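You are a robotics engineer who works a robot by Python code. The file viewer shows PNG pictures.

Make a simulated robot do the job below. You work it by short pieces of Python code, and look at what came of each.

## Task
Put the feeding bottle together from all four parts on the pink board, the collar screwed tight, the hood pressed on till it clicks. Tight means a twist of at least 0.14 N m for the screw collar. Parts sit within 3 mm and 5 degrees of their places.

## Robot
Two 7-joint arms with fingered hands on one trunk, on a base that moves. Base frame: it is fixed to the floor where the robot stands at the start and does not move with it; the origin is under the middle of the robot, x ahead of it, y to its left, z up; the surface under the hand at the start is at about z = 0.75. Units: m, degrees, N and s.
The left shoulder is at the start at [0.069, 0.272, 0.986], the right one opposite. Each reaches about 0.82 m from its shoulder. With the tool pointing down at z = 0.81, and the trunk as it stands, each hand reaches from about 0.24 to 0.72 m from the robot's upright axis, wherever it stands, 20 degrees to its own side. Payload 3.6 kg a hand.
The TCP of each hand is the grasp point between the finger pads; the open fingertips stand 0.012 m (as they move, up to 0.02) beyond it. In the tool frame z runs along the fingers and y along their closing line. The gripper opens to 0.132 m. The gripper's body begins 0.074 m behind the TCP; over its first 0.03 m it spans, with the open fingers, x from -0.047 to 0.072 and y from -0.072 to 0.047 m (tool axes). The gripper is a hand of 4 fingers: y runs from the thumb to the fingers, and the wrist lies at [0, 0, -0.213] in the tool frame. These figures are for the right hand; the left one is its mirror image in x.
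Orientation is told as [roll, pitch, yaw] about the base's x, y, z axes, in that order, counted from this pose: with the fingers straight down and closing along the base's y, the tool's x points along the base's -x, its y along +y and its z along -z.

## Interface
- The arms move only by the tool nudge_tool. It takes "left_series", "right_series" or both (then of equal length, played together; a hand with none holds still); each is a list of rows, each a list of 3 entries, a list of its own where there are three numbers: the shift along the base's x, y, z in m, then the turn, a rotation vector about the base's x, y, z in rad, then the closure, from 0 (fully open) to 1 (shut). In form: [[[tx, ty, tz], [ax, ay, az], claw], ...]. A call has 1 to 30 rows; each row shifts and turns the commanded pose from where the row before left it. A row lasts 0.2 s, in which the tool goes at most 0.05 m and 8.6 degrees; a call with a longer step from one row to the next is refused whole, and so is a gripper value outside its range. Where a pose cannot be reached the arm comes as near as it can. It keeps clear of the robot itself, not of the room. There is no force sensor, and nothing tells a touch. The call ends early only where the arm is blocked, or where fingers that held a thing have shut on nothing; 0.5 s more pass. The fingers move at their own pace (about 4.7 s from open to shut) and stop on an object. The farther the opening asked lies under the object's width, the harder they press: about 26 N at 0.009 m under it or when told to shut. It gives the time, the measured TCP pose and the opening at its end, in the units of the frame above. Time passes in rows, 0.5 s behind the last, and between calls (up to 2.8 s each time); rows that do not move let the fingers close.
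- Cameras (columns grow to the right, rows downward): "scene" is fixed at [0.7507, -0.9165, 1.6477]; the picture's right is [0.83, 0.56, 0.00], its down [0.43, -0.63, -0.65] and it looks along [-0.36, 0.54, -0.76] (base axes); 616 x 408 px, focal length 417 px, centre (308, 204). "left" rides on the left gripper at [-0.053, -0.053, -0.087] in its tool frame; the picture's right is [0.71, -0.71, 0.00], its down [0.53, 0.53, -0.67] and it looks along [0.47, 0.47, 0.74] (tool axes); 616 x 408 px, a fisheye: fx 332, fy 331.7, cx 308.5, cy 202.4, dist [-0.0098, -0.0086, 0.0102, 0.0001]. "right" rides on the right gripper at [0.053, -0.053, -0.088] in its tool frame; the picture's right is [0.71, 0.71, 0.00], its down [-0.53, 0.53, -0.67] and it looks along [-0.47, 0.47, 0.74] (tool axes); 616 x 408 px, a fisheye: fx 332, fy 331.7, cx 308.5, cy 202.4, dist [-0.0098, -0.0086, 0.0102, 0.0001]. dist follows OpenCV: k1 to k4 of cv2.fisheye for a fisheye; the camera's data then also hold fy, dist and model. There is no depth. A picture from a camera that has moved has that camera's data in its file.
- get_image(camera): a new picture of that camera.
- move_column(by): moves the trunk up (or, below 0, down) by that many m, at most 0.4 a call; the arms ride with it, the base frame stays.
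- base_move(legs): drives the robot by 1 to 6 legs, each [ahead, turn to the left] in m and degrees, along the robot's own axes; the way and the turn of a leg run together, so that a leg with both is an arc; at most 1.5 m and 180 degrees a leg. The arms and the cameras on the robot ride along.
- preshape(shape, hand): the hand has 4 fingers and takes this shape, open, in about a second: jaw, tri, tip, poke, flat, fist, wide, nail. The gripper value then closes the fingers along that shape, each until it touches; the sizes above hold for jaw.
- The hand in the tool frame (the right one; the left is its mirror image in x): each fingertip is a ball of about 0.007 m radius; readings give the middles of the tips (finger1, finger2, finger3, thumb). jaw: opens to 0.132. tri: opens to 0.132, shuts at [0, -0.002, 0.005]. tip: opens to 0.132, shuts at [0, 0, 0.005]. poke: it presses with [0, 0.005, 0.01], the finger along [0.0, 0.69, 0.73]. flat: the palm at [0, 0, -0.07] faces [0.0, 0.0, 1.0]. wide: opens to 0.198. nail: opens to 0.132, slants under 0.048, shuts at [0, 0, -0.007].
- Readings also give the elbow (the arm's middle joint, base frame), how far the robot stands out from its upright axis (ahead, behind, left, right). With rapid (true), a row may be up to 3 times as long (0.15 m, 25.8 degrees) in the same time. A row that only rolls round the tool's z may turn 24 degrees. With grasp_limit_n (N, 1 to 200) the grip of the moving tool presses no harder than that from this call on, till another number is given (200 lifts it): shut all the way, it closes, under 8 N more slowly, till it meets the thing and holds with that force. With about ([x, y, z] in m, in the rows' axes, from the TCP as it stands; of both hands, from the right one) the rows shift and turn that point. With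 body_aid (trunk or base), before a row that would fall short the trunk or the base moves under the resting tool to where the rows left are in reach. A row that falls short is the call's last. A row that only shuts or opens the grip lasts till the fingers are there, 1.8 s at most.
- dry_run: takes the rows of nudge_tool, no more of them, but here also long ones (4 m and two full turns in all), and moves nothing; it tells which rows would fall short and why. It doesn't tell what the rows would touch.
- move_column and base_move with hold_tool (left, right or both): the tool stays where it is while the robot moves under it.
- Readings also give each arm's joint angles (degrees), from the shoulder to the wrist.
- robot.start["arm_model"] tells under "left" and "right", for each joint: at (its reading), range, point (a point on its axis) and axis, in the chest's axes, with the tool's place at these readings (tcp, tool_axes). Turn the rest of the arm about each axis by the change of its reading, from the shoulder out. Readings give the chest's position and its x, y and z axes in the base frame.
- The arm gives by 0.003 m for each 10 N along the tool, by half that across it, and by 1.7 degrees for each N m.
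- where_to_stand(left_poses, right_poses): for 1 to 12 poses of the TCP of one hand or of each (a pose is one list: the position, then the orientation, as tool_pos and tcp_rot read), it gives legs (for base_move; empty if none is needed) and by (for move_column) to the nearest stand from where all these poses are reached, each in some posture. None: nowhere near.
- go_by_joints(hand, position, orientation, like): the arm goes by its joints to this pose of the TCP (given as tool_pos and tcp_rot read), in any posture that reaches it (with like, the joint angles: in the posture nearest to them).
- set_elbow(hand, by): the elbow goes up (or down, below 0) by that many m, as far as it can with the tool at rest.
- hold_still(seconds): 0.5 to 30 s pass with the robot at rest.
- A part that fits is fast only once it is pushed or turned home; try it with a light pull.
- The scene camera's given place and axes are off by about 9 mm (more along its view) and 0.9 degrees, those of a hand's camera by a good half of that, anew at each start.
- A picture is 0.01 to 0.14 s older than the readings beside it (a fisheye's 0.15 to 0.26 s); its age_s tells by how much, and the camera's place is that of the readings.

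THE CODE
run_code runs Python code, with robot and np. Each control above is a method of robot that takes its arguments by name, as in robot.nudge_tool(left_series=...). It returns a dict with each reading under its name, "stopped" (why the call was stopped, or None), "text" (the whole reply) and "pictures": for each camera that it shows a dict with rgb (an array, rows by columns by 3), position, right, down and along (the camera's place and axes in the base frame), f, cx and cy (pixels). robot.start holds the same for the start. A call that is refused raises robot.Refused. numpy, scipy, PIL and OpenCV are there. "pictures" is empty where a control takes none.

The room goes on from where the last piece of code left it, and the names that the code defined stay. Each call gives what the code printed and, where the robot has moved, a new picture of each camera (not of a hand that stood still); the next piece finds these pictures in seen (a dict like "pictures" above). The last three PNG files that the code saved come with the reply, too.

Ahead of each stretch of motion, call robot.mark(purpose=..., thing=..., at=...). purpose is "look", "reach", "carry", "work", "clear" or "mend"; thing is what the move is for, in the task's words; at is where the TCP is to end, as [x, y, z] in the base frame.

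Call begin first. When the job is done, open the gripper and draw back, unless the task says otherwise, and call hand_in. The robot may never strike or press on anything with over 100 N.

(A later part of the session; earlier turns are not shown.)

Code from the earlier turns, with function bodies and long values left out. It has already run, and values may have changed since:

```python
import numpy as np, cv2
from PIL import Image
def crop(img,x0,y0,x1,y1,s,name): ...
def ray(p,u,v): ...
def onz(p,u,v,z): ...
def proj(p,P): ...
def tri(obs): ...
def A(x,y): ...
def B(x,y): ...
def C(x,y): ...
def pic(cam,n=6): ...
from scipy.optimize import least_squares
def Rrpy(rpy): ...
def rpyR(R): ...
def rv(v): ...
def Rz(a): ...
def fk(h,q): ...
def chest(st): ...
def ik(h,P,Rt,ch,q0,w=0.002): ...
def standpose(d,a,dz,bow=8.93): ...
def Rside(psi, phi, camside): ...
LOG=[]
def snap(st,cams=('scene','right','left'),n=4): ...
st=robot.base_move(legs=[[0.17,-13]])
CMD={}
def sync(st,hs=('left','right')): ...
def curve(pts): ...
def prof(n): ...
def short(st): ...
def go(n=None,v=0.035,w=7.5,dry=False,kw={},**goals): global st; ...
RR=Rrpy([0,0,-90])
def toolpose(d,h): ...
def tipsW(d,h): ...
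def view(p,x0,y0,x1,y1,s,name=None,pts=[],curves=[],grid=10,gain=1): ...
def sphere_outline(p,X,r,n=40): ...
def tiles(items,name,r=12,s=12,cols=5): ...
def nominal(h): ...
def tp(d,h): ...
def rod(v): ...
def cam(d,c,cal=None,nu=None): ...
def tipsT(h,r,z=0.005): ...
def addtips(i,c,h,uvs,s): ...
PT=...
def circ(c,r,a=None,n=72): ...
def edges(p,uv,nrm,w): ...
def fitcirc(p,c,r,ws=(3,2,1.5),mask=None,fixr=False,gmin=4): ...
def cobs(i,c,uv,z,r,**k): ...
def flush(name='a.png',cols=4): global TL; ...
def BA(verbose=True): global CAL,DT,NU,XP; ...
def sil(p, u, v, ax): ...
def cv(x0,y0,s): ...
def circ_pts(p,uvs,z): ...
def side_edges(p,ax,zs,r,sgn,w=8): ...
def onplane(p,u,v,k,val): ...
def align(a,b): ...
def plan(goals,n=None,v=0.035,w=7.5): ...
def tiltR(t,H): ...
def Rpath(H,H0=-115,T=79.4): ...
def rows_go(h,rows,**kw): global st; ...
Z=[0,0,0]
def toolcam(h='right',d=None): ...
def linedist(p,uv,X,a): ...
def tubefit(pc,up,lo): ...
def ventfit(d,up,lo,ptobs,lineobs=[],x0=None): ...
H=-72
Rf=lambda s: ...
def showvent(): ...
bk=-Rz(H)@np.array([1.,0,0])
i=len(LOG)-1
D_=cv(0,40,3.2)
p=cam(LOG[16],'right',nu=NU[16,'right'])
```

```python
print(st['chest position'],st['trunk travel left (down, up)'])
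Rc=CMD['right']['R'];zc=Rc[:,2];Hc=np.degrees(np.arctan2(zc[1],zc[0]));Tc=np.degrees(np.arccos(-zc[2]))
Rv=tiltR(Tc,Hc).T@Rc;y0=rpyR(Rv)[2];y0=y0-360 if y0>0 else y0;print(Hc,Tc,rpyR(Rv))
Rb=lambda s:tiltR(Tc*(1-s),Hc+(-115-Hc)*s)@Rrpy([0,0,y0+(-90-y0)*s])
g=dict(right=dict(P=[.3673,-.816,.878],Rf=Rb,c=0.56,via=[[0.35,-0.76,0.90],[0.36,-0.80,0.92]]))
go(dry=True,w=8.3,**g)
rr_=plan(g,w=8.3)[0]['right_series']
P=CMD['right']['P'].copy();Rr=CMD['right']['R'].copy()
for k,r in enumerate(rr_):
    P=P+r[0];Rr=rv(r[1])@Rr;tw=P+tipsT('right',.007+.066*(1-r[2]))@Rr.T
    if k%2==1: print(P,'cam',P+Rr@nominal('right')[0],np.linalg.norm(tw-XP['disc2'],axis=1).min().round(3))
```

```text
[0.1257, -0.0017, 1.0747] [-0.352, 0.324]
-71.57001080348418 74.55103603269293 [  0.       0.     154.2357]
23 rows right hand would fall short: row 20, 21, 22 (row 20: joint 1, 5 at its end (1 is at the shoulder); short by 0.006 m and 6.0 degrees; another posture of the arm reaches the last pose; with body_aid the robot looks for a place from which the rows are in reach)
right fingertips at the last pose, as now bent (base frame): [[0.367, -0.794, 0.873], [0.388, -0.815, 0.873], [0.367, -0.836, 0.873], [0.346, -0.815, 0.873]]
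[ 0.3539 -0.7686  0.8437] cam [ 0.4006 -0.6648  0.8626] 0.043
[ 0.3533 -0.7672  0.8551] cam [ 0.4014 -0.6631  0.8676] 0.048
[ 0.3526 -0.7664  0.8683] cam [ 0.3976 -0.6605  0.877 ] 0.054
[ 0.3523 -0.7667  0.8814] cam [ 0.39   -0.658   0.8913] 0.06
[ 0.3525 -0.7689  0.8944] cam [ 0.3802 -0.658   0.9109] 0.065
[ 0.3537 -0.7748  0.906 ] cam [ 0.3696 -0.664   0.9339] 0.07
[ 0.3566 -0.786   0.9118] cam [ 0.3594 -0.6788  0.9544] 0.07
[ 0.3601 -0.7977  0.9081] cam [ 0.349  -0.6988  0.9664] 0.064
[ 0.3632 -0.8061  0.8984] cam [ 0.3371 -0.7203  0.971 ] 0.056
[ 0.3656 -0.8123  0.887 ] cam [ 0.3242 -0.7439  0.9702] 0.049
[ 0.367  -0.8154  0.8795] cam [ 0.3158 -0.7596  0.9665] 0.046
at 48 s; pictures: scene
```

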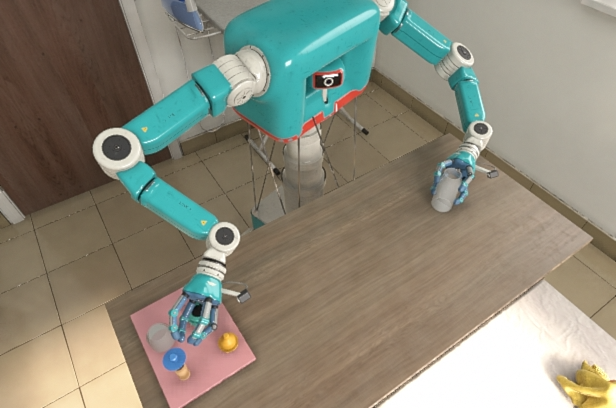

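```python
ch=chest(st);qc=np.array(st['right_joint angles'])
like=[60,90,-67,38,105,-88,-46]
qa=ik('right',CMD['right']['P']+[0,0,.07],CMD['right']['R'],ch,qc)[0]
qb=ik('right',[.3673,-.816,.905],RR,ch,like)[0];print(qa.round(),qb.round())
for s in np.linspace(0,1,11):
    p_,R_,pts=fk('right',qa+(qb-qa)*s);P=ch[0]+ch[1]@p_;R_=ch[1]@R_
    print(P,'z',R_[:,2].round(2),'cam',P+R_@nominal('right')[0],'elb',ch[0]+ch[1]@pts[3])
go(dry=True,right=dict(P=CMD['right']['P']+[0,0,.07],c=.56))
```

```text
[-32.  87.  11. 116.   2. -76. 152.] [ 61.  90. -66.  37. 104. -89. -46.]
[ 0.3543 -0.7693  0.9088] z [ 0.3  -0.91 -0.27] cam [ 0.3989 -0.6652  0.9311] elb [ 0.0194 -0.5859  1.0692]
[ 0.3417 -0.7959  0.877 ] z [ 0.16 -0.91 -0.39] cam [ 0.3963 -0.6948  0.8875] elb [ 0.0379 -0.5899  1.0612]
[ 0.3301 -0.8143  0.851 ] z [ 0.01 -0.87 -0.5 ] cam [ 0.3867 -0.7138  0.8533] elb [ 0.0575 -0.5931  1.0563]
[ 0.3206 -0.8255  0.8316] z [-0.11 -0.79 -0.6 ] cam [ 0.3738 -0.7231  0.8322] elb [ 0.0774 -0.5955  1.0546]
[ 0.3144 -0.8307  0.8194] z [-0.21 -0.7  -0.69] cam [ 0.3608 -0.7253  0.8259] elb [ 0.0973 -0.5969  1.0559]
[ 0.3123 -0.8315  0.8147] z [-0.28 -0.58 -0.77] cam [ 0.35   -0.7241  0.8342] elb [ 0.1166 -0.5974  1.0602]
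[ 0.315  -0.8291  0.8173] z [-0.31 -0.45 -0.84] cam [ 0.3418 -0.7234  0.855 ] elb [ 0.1349 -0.5971  1.0673]
[ 0.3225 -0.8251  0.8275] z [-0.29 -0.32 -0.9 ] cam [ 0.3355 -0.726   0.8852] elb [ 0.1516 -0.5959  1.0769]
[ 0.3345 -0.8208  0.8453] z [-0.24 -0.2  -0.95] cam [ 0.3294 -0.7334  0.9205] elb [ 0.1665 -0.5939  1.0888]
[ 0.35   -0.8175  0.871 ] z [-0.14 -0.09 -0.99] cam [ 0.3223 -0.746   0.9573] elb [ 0.1791 -0.5911  1.1026]
[ 0.3673 -0.816   0.905 ] z [-0. -0. -1.] cam [ 0.3141 -0.7628  0.9925] elb [ 0.1893 -0.5878  1.1179]
3 rows every row is in reach
right fingertips at the last pose, as now bent (base frame): [[0.371, -0.772, 0.922], [0.343, -0.781, 0.922], [0.34, -0.774, 0.894], [0.368, -0.764, 0.893]]
at 48 s; pictures: scene
```

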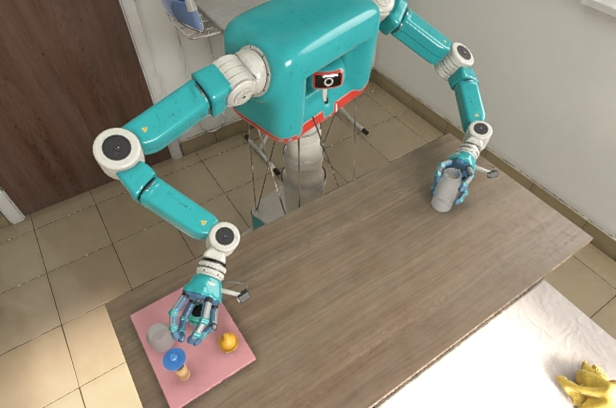

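```python
tail=[[[0,0,-.03],Z,.56],[[0,0,.09],Z,.56],[[.267,.748,.05],Z,.56],[[0,0,-.11],Z,.56]]
for via in [[[0.36,-0.765,0.90],[0.39,-0.82,0.925]],[[0.375,-0.765,0.90],[0.42,-0.81,0.925]],[[0.39,-0.765,0.90],[0.45,-0.80,0.925]]]:
    for H1 in [-115,-135]:
        Rb=lambda s,H1=H1:tiltR(Tc*(1-s),Hc+(H1-Hc)*s)@Rrpy([0,0,y0+(-90-y0)*s])
        g=dict(right=dict(P=[.3673,-.816,.878],Rf=Rb,c=0.56,via=via))
        rr_=plan(g,w=8.3)[0]['right_series'];o=robot.dry_run(right_series=rr_+tail);print(via,H1,len(rr_),o['text'].split('\n')[0])
print(o.keys())
```

```text
[[0.36, -0.765, 0.9], [0.39, -0.82, 0.925]] -115 23 every row is in reach
[[0.36, -0.765, 0.9], [0.39, -0.82, 0.925]] -135 25 every row is in reach
[[0.375, -0.765, 0.9], [0.42, -0.81, 0.925]] -115 23 every row is in reach
[[0.375, -0.765, 0.9], [0.42, -0.81, 0.925]] -135 25 every row is in reach
[[0.39, -0.765, 0.9], [0.45, -0.8, 0.925]] -115 23 every row is in reach
[[0.39, -0.765, 0.9], [0.45, -0.8, 0.925]] -135 25 every row is in reach
dict_keys(['stopped', 'text', 'every row is in reach', 'right fingertips at the last pose, as now bent (base frame)', 'pictures'])
at 48 s; pictures: scene
```

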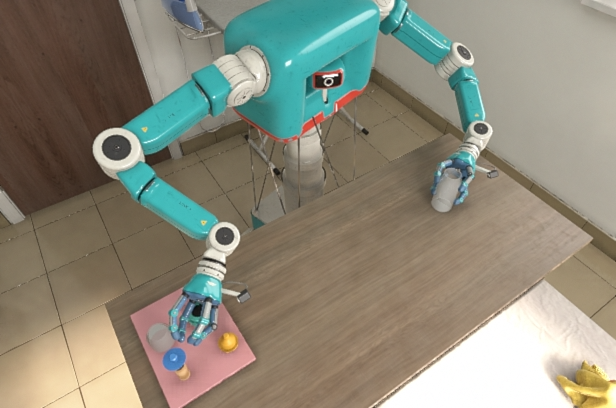

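```python
Rb=lambda s:tiltR(Tc*(1-s),Hc+(-120-Hc)*s)@Rrpy([0,0,y0+(-90-y0)*s])
g=dict(right=dict(P=[.3673,-.816,.878],Rf=Rb,c=0.56,via=[[0.368,-0.76,0.905],[0.41,-0.81,0.93]]))
robot.mark(purpose='reach',thing='vent insert',at=[.3673,-.816,.849])
go(w=8.0,**g);snap(st);
i=len(LOG)-1;p=cam(LOG[i],'right')
view(p,200,40,420,290,5,'a.png',grid=20,curves=[proj(p,circ([*XP['disc2'][:2],z],.022)) for z in (.8432,.8468)]);print(tp(LOG[i],'right')[0])
```

```text
stopped None clock 53.2
left [0.6354, -0.0648, 0.8081] [-73.8, 43.1, 11.3] w 0.0771 cmd [ 0.6344 -0.0649  0.806 ] 
  q [53.3, 37.1, -63.4, 77.6, -30.1, 32.7, -50.0] elb [0.4586, 0.362, 0.9279] 
  tips [[-0.0439, -0.0002, 0.0057], [-0.0004, 0.0432, 0.0049], [0.0423, 0.0007, 0.005], [-0.0004, -0.0484, 0.0049]]
right [0.3663, -0.8165, 0.8789] [0.2, 0.2, -89.9] w 0.0577 cmd [ 0.3673 -0.816   0.878 ] 
  q [39.9, 82.4, -19.9, 38.3, 76.9, -96.5, -45.8] elb [0.1873, -0.5925, 1.0681] 
  tips [[0.035, -0.0003, 0.0053], [-0.0007, 0.0367, 0.0046], [-0.0356, -0.0005, 0.0061], [-0.0001, -0.0362, 0.0044]]
[ 0.3656 -0.8165  0.8795]
at 53 s; pictures: scene, right, a.png
```

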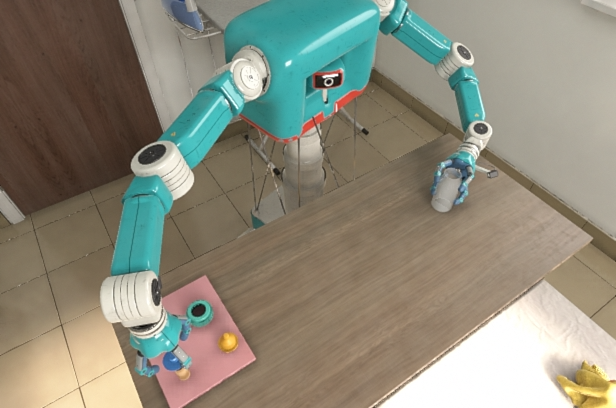

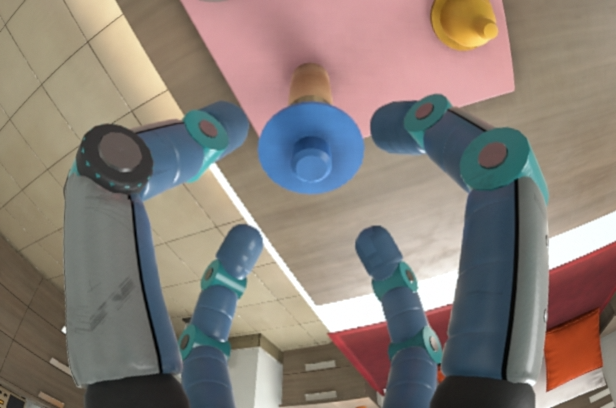

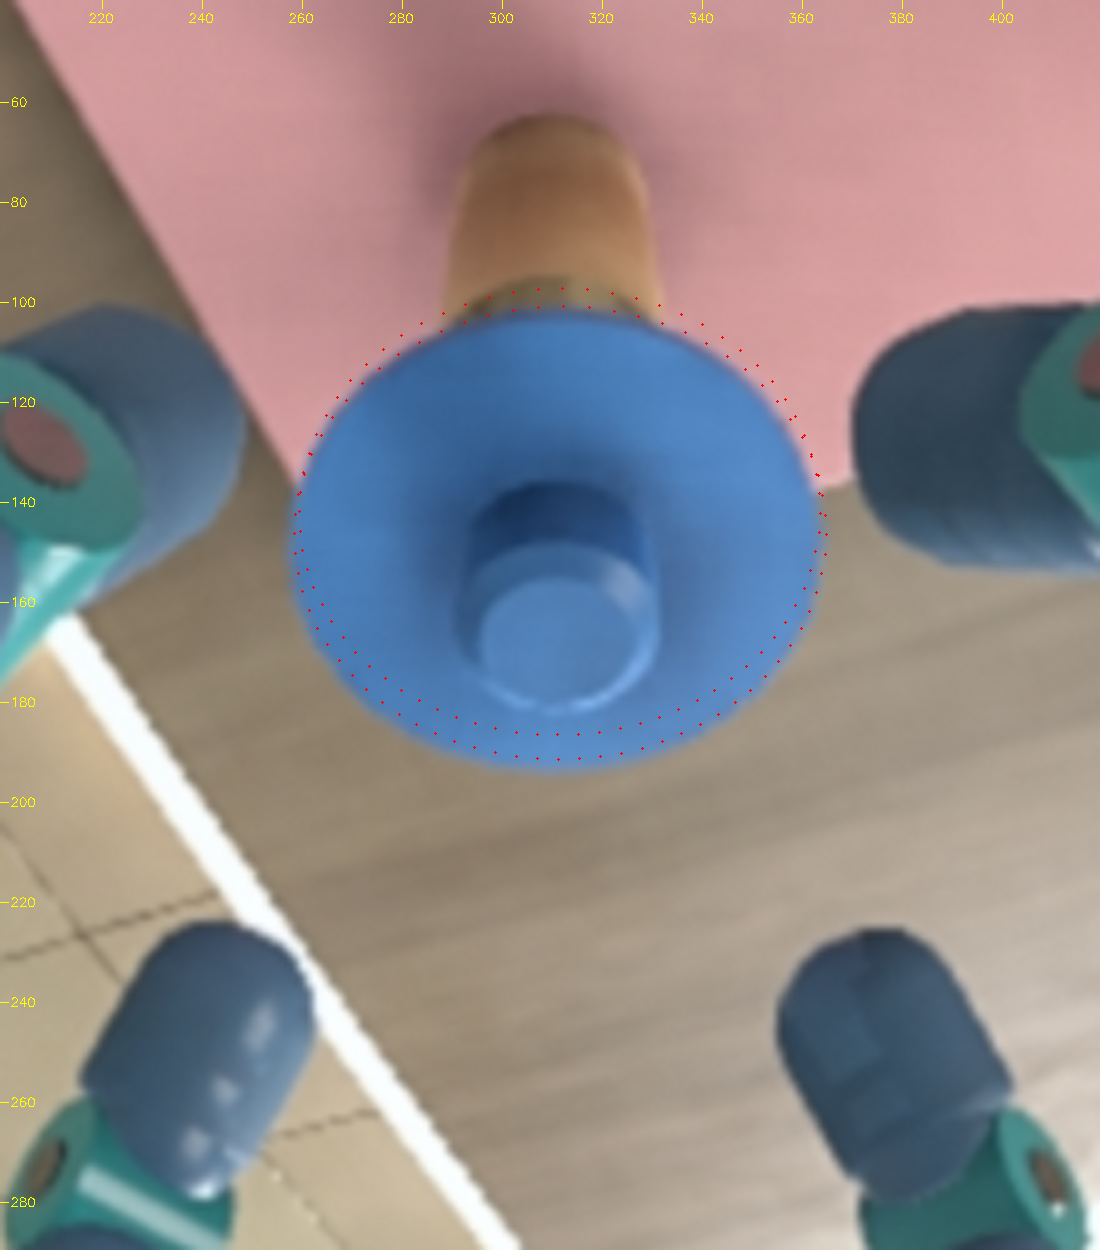

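```python
go(v=.012,right=dict(P=CMD['right']['P']+[.0014,-.0003,-.0293]));snap(st);
def discfit(d,r,z0,mask=None,th=.0035,ws=(5,3,2),name='a.png',free_r=False):
    # disc (top at tool z0, thickness th) in the tool frame from its outline
    pc=toolcam('right',d);x=np.array([0,0,z0]);a=np.linspace(0,2*np.pi,90,endpoint=False)
    near=(np.cos(a)*pc['position'][0]+np.sin(a)*pc['position'][1])>r
    def out(x): return proj(pc,circ(x,r,a)+np.outer(near,[0,0,th]))
    for w in ws:
        uv=out(x);u0=proj(pc,circ(x,r,a));tg=np.roll(u0,-1,0)-np.roll(u0,1,0);tg/=np.linalg.norm(tg,axis=1)[:,None];nr=np.c_[tg[:,1],-tg[:,0]]
        E,g,ok=edges(pc,uv,nr,w)
        ok&=np.abs((np.degrees(a)%90)-45)<(mask or 20)
        s=least_squares(lambda x:((out(x)-E)*nr).sum(1)[ok],x,loss='cauchy',f_scale=.5,x_scale=.001);x=s.x
    print('disc top centre in tool',x,np.median(np.abs(s.fun)),ok.sum())
    view(pc,200,90,420,290,5,name,grid=20,curves=[out(x)],pts=proj(pc,[[0,0,.005]]));return x
discfit(LOG[-1],.022,.0025);print(tp(LOG[-1],'right')[0])
```

```text
stopped None clock 54.3
left [0.6354, -0.0648, 0.8081] [-73.8, 43.1, 11.3] w 0.0771 cmd [ 0.6344 -0.0649  0.806 ] 
  q [53.3, 37.1, -63.4, 77.6, -30.1, 32.7, -50.0] elb [0.4586, 0.362, 0.9279] 
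  tips [[-0.0439, -0.0002, 0.0057], [-0.0004, 0.0432, 0.0049], [0.0423, 0.0007, 0.005], [-0.0004, -0.0484, 0.0049]]
right [0.3683, -0.8153, 0.8491] [0.1, 0.2, -89.9] w 0.0577 cmd [ 0.3687 -0.8163  0.8487] 
  q [37.5, 80.2, -19.6, 37.9, 76.8, -93.3, -45.6] elb [0.187, -0.5901, 1.0551] 
  tips [[0.035, -0.0003, 0.0053], [-0.0007, 0.0367, 0.0046], [-0.0356, -0.0005, 0.0061], [-0.0001, -0.0362, 0.0044]]
disc top centre in tool [-0.0018  0.0005  0.0036] 0.21967806227203668 38
[ 0.3674 -0.815   0.849 ]
at 54 s; pictures: scene, right, a.png
```

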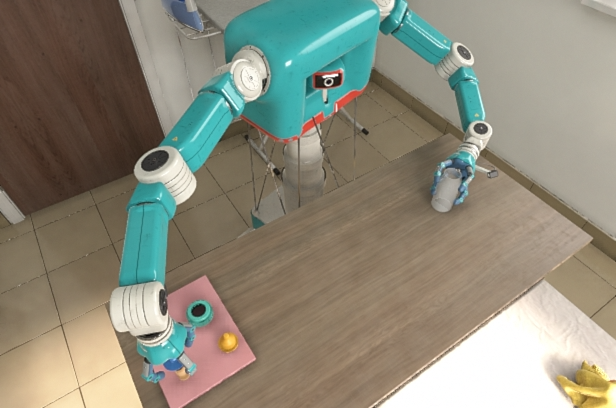

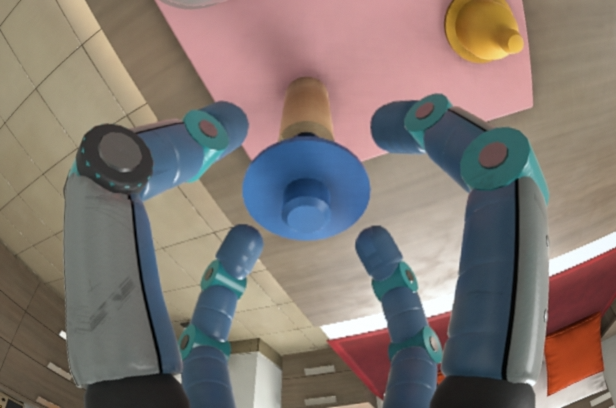

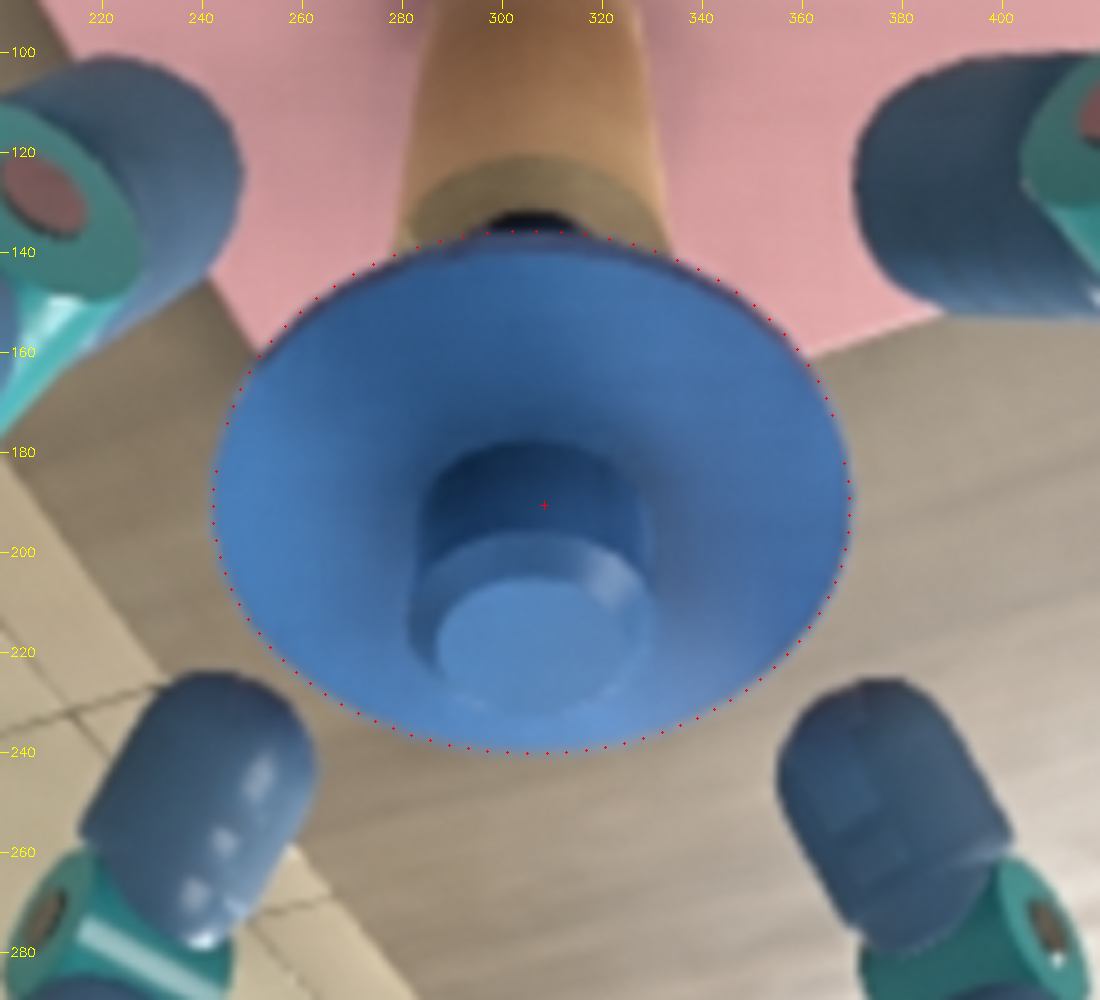

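```python
rows_go('right',[[[0,-.001,-.0013],Z,.6],[Z,Z,1]],grasp_limit_n=6);snap(st);
discfit(LOG[-1],.0219,.002,mask=15);print(tp(LOG[-1],'right')[0])
```

```text
stopped None clock 56.0
left [0.6354, -0.0648, 0.8081] [-73.8, 43.1, 11.3] w 0.0775 cmd [ 0.6344 -0.0649  0.806 ] 
  q [53.3, 37.1, -63.4, 77.6, -30.1, 32.7, -50.0] elb [0.4586, 0.362, 0.9279] 
  tips [[-0.0439, -0.0002, 0.0057], [-0.0004, 0.0432, 0.0049], [0.0423, 0.0007, 0.005], [-0.0004, -0.0484, 0.0049]]
right [0.3672, -0.8171, 0.8476] [0.1, 0.2, -89.9] w 0.0335 cmd [ 0.3687 -0.8173  0.8474] 
  q [38.1, 79.9, -19.9, 36.9, 76.4, -93.2, -46.2] elb [0.1855, -0.5915, 1.0522] 
  tips [[0.0166, -0.0001, 0.0018], [-0.0004, 0.0173, 0.0023], [-0.015, 0.0, 0.0024], [0.0001, -0.0177, 0.003]]
disc top centre in tool [ 0.0004 -0.      0.0026] 0.43118184776873075 13
[ 0.3669 -0.8167  0.8477]
at 56 s; pictures: scene, right, a.png
```

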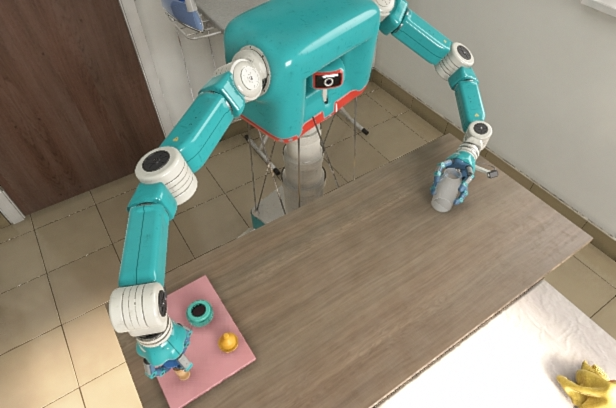

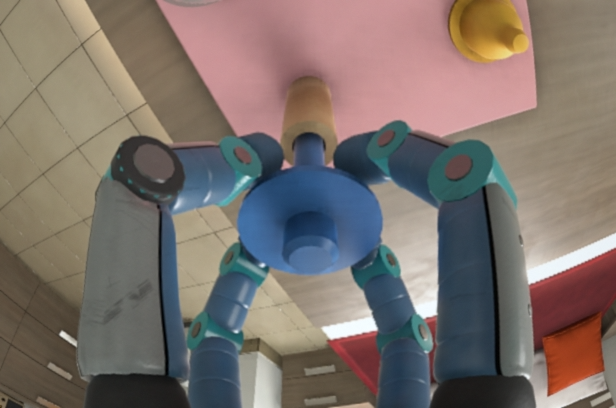

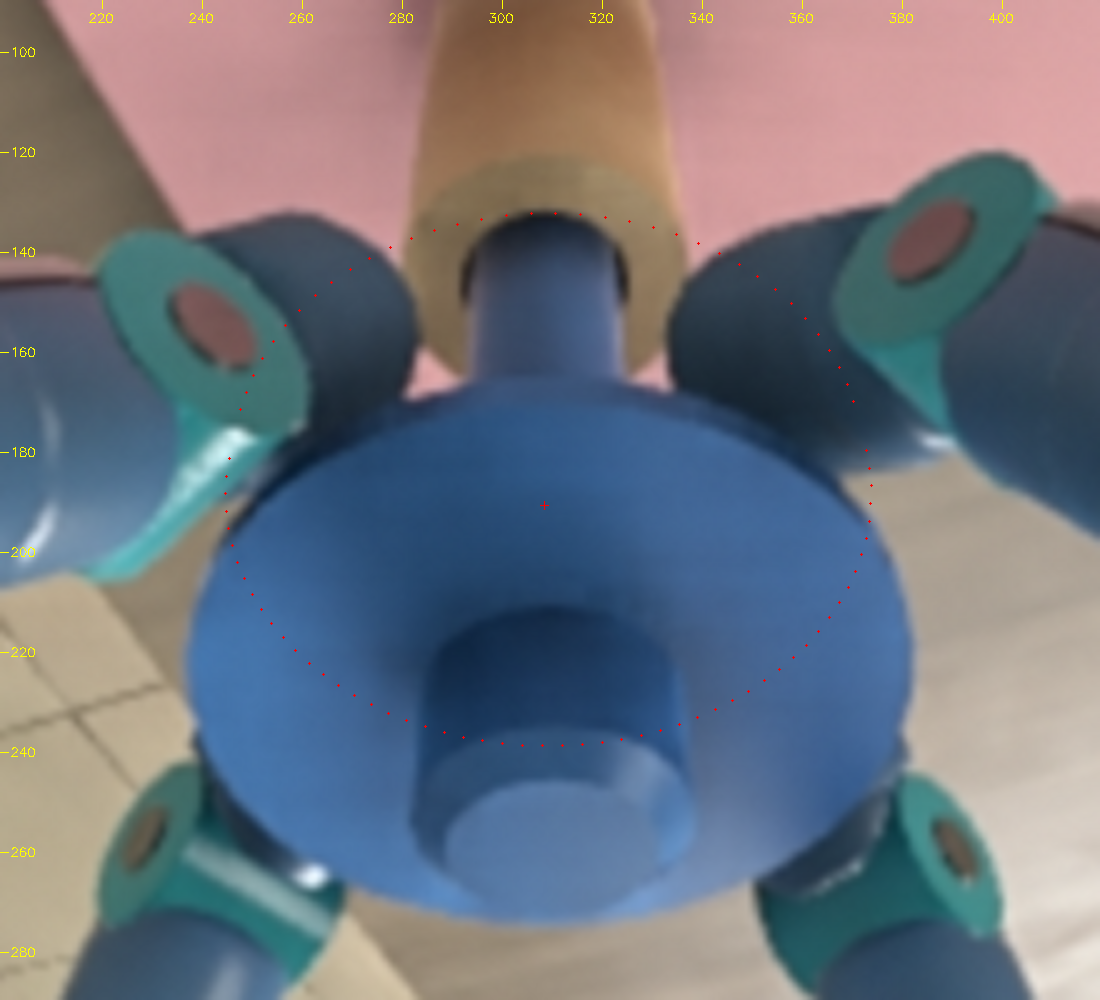

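```python
discfit(LOG[-1],.0219,-.014,mask=15,ws=(8,5,3,2))
robot.mark(purpose='carry',thing='vent insert',at=[0.635,-0.068,0.891])
go(v=.014,right=dict(P=CMD['right']['P']+[0,0,.07]),kw=dict(grasp_limit_n=6));snap(st);
discfit(LOG[-1],.0219,-.016,mask=15,ws=(8,5,3,2));print(tp(LOG[-1],'right')[0])
view(LOG[-1]['left'],340,60,450,140,10,'b.png');
```

```text
disc top centre in tool [ 0.0001  0.0004 -0.0143] 0.23952115781937428 28
stopped None clock 57.7
left [0.6353, -0.0648, 0.8081] [-73.7, 43.1, 11.2] w 0.0775 cmd [ 0.6344 -0.0649  0.806 ] 
  q [53.3, 37.1, -63.4, 77.6, -30.1, 32.7, -50.1] elb [0.4586, 0.362, 0.9279] 
  tips [[-0.0439, -0.0002, 0.0057], [-0.0004, 0.0432, 0.0049], [0.0423, 0.0007, 0.005], [-0.0004, -0.0484, 0.0049]]
right [0.3667, -0.816, 0.9183] [0.1, 0.2, -90.0] w 0.009 cmd [ 0.3687 -0.8173  0.9174] 
  q [46.2, 83.7, -20.6, 36.3, 73.9, -101.0, -46.9] elb [0.1906, -0.5883, 1.0825] 
  tips [[0.0127, -0.0003, 0.0043], [0.0004, 0.0114, 0.005], [-0.0082, -0.0004, 0.0053], [0.0003, -0.0102, 0.0053]]
disc top centre in tool [-0.0034  0.0011 -0.013 ] 0.5811543836466274 23
[ 0.3669 -0.8161  0.9181]
at 58 s; pictures: scene, right, a.png, b.png
```

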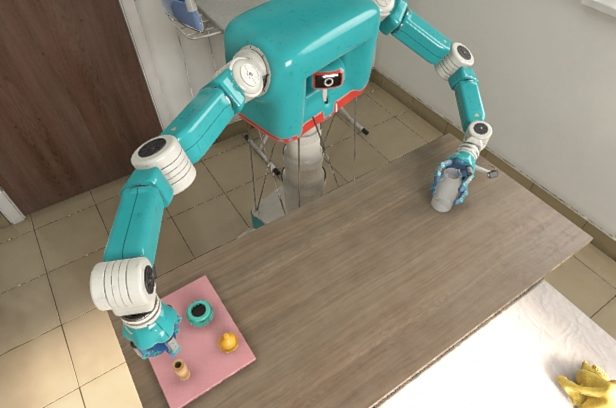

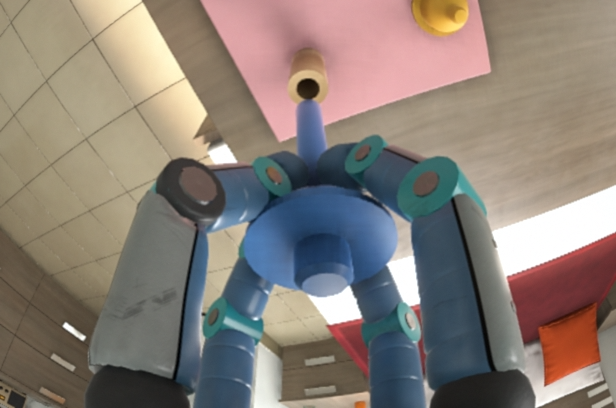

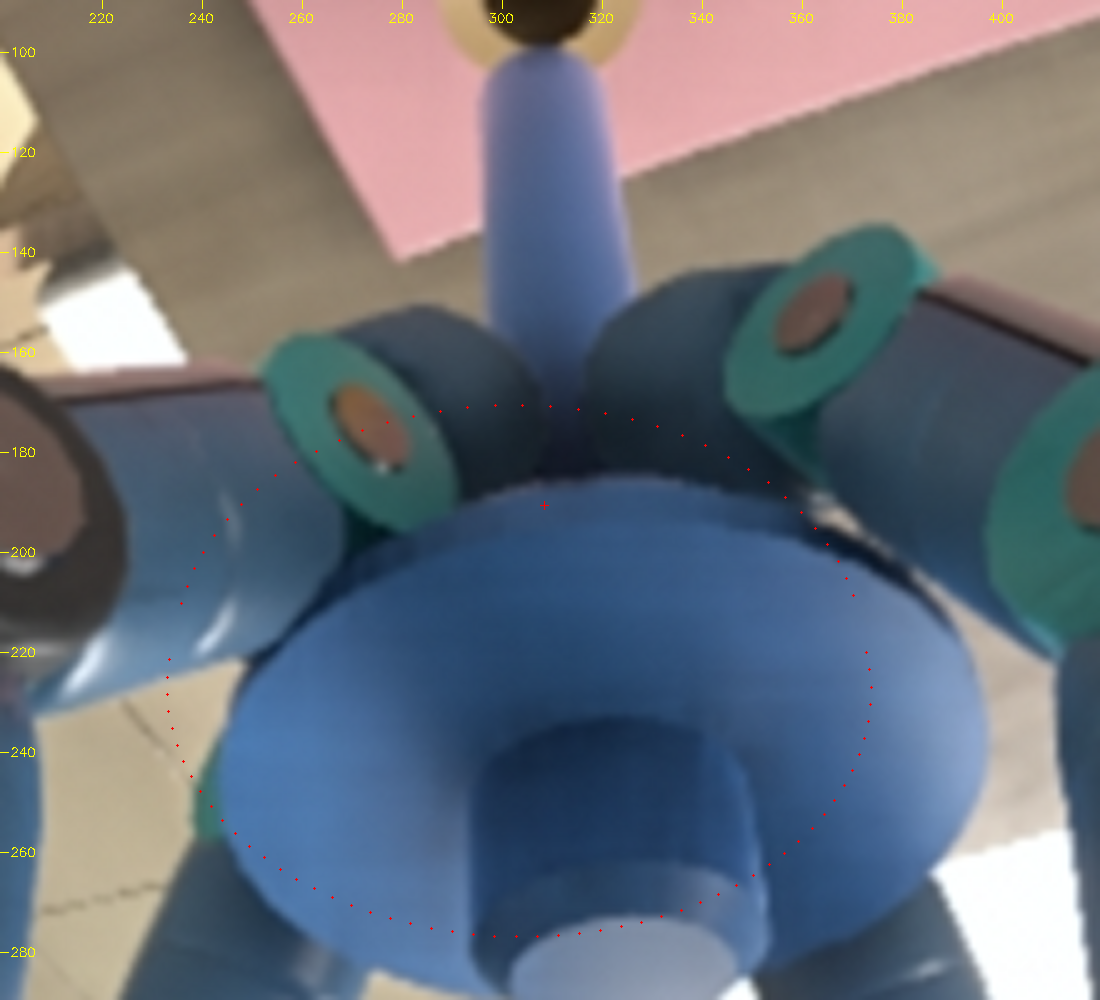

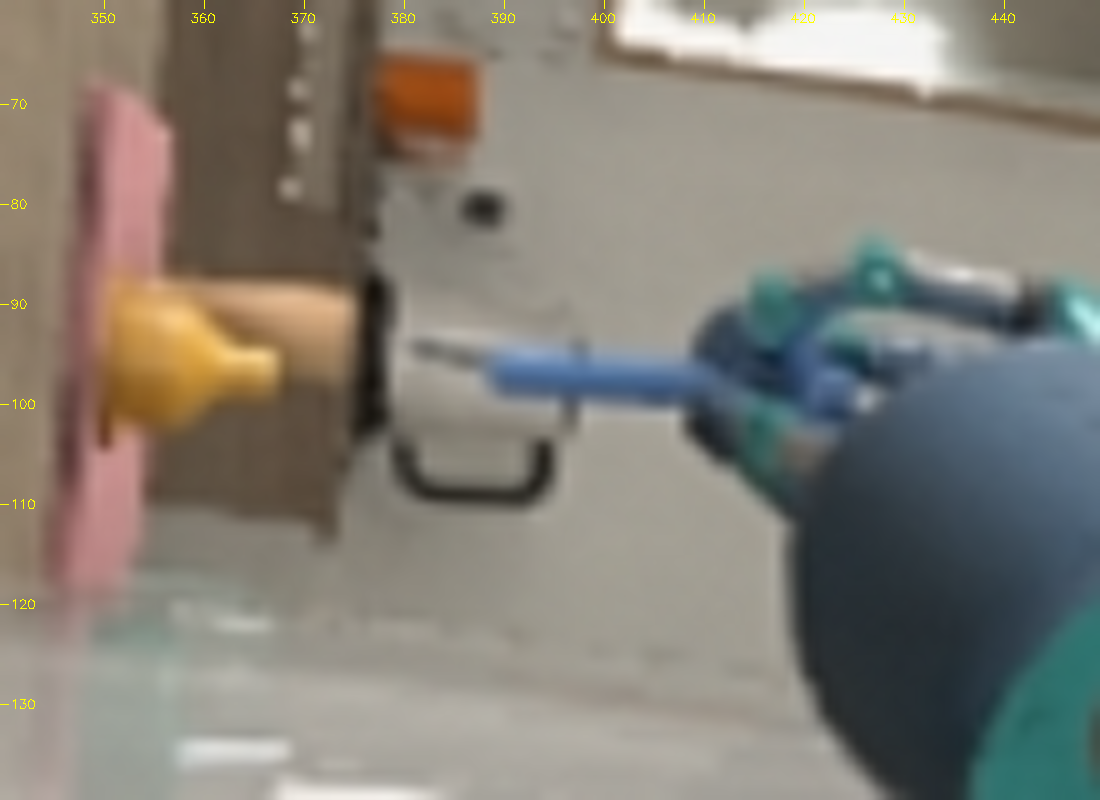

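```python
g=dict(right=dict(P=[0.6355,-0.069,0.970],via=[[0.47,-0.5,0.98]]))
go(dry=True,v=0.04,**g)
go(v=0.04,kw=dict(grasp_limit_n=6),**g);snap(st);
i=len(LOG)-1;p=cam(LOG[i],'right');print(i,tp(LOG[i],'right')[0])
view(p,220,0,400,230,5,'a.png',curves=[proj(p,circ(XP['neck'],.0222))]);
Image.fromarray(np.hstack([view(cam(LOG[i],'scene'),415,125,495,225,10) for i in (4,-1)])).save('c.png')
```

```text
23 rows every row is in reach
right fingertips at the last pose, as now bent (base frame): [[0.635, -0.055, 0.965], [0.646, -0.068, 0.965], [0.635, -0.076, 0.965], [0.625, -0.068, 0.965]]
stopped None clock 62.8
left [0.6353, -0.0649, 0.8081] [-73.7, 43.1, 11.2] w 0.077 cmd [ 0.6344 -0.0649  0.806 ] 
  q [53.1, 36.8, -63.4, 77.2, -30.0, 32.9, -50.4] elb [0.4584, 0.3586, 0.9313] 
  tips [[-0.0439, -0.0002, 0.0057], [-0.0004, 0.0432, 0.0049], [0.0423, 0.0007, 0.005], [-0.0004, -0.0484, 0.0049]]
right [0.6349, -0.0687, 0.969] [0.1, 0.2, -90.0] w 0.009 cmd [ 0.6355 -0.069   0.97  ] 
  q [100.5, 16.5, -65.3, 56.4, 91.3, -99.4, 52.4] elb [0.4349, -0.2783, 1.1375] 
  tips [[0.0127, -0.0003, 0.0043], [0.0004, 0.0114, 0.005], [-0.0082, -0.0004, 0.0053], [0.0003, -0.0102, 0.0053]]
21 [ 0.6344 -0.0684  0.9699]
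at 63 s; pictures: scene, right, a.png, c.png
```

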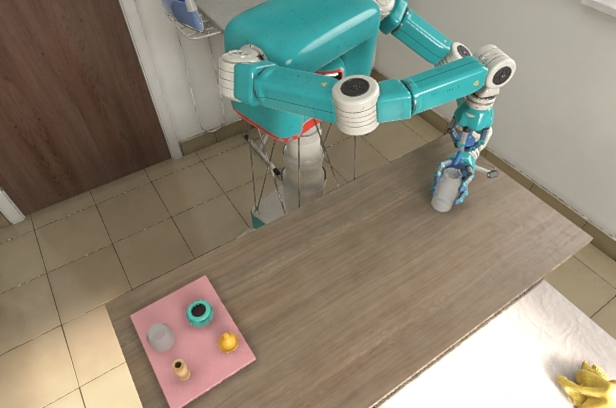

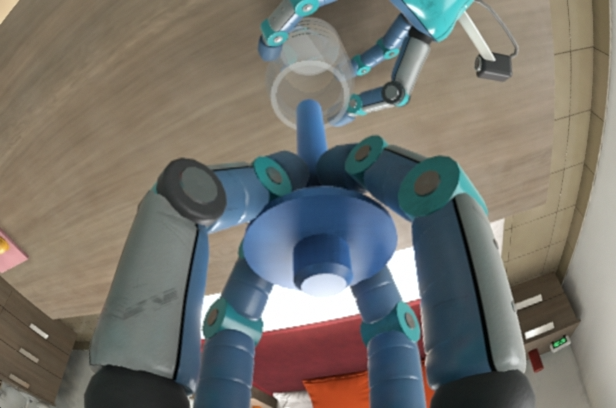

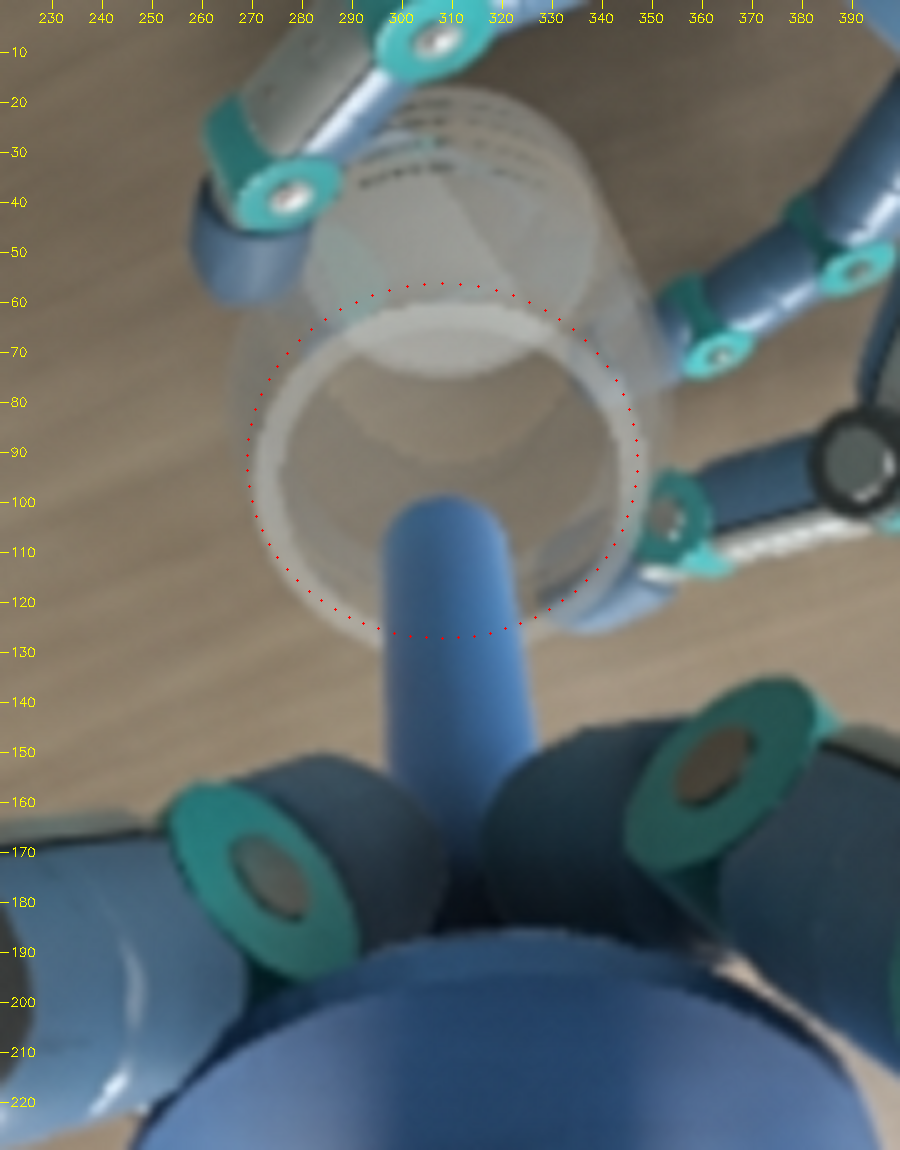

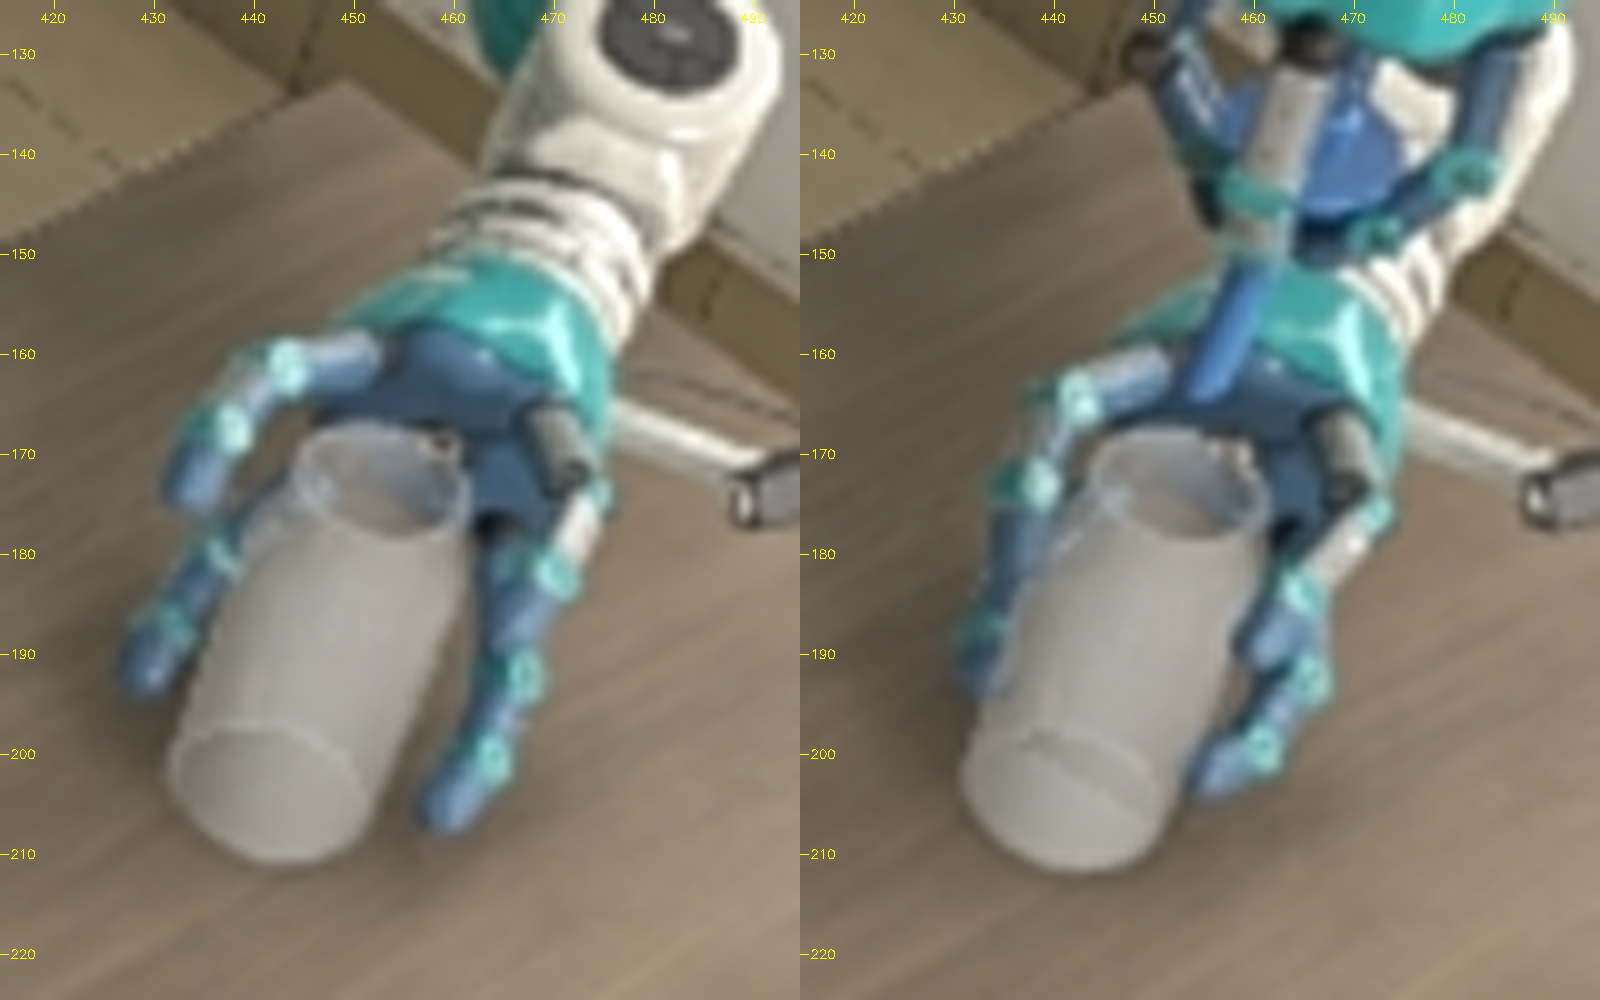

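```python
D_=cv(220,0,5)
co=circ_pts(p,[D_(*q) for q in [(251,480),(445,301),(643,480),(305,360),(583,355),(310,605),(375,645)]],.8763);print(co)
ci=circ_pts(p,[D_(*q) for q in [(278,485),(447,327),(618,480),(330,372),(570,372),(330,590),(380,620)]],.8763);print(ci)
print('bottom',circ_pts(p,[D_(*q) for q in [(445,376),(597,235),(300,260),(560,330),(345,338)]],.755))
NK=(co[0]+ci[0])/2
act=tp(LOG[-1],'right')[0]
go(v=.015,right=dict(P=CMD['right']['P']+np.r_[(NK-act)[:2]*.8,.900-act[2]],via=[CMD['right']['P']+np.r_[(NK-act)[:2]*.8,-.01]]),kw=dict(grasp_limit_n=6));snap(st);
i=len(LOG)-1;p=cam(LOG[i],'right');print(i,tp(LOG[i],'right')[0])
view(p,200,40,420,260,5,'a.png',curves=[proj(p,circ(NK,.0222))]);
p=cam(LOG[i],'left');view(p,420,100,616,330,5,'b.png',curves=[proj(p,circ(NK,.0222))]);
```

```text
(array([ 0.6366, -0.0695,  0.8763]), np.float64(0.02234658060333828), np.float64(0.0002056222571010756))
(array([ 0.6365, -0.0693,  0.8763]), np.float64(0.01935659068156647), np.float64(0.00015195550144778136))
bottom (array([ 0.6375, -0.0692,  0.755 ]), np.float64(0.02687316169043963), np.float64(0.00011208564343287777))
stopped None clock 64.5
left [0.6353, -0.0648, 0.8081] [-73.7, 43.1, 11.2] w 0.077 cmd [ 0.6344 -0.0649  0.806 ] 
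  q [53.1, 36.8, -63.4, 77.2, -30.0, 32.9, -50.4] elb [0.4584, 0.3586, 0.9313] 
  tips [[-0.0439, -0.0002, 0.0057], [-0.0004, 0.0432, 0.0049], [0.0423, 0.0007, 0.005], [-0.0004, -0.0484, 0.0049]]
right [0.6375, -0.0672, 0.8984] [0.1, 0.2, -89.9] w 0.009 cmd [ 0.6372 -0.0698  0.9001] 
  q [94.5, 15.3, -69.3, 58.1, 88.3, -92.9, 52.8] elb [0.4425, -0.2807, 1.0984] 
  tips [[0.0127, -0.0003, 0.0043], [0.0004, 0.0114, 0.005], [-0.0082, -0.0004, 0.0053], [0.0003, -0.0102, 0.0053]]
22 [ 0.6362 -0.0675  0.899 ]
at 65 s; pictures: scene, right, a.png, b.png
```

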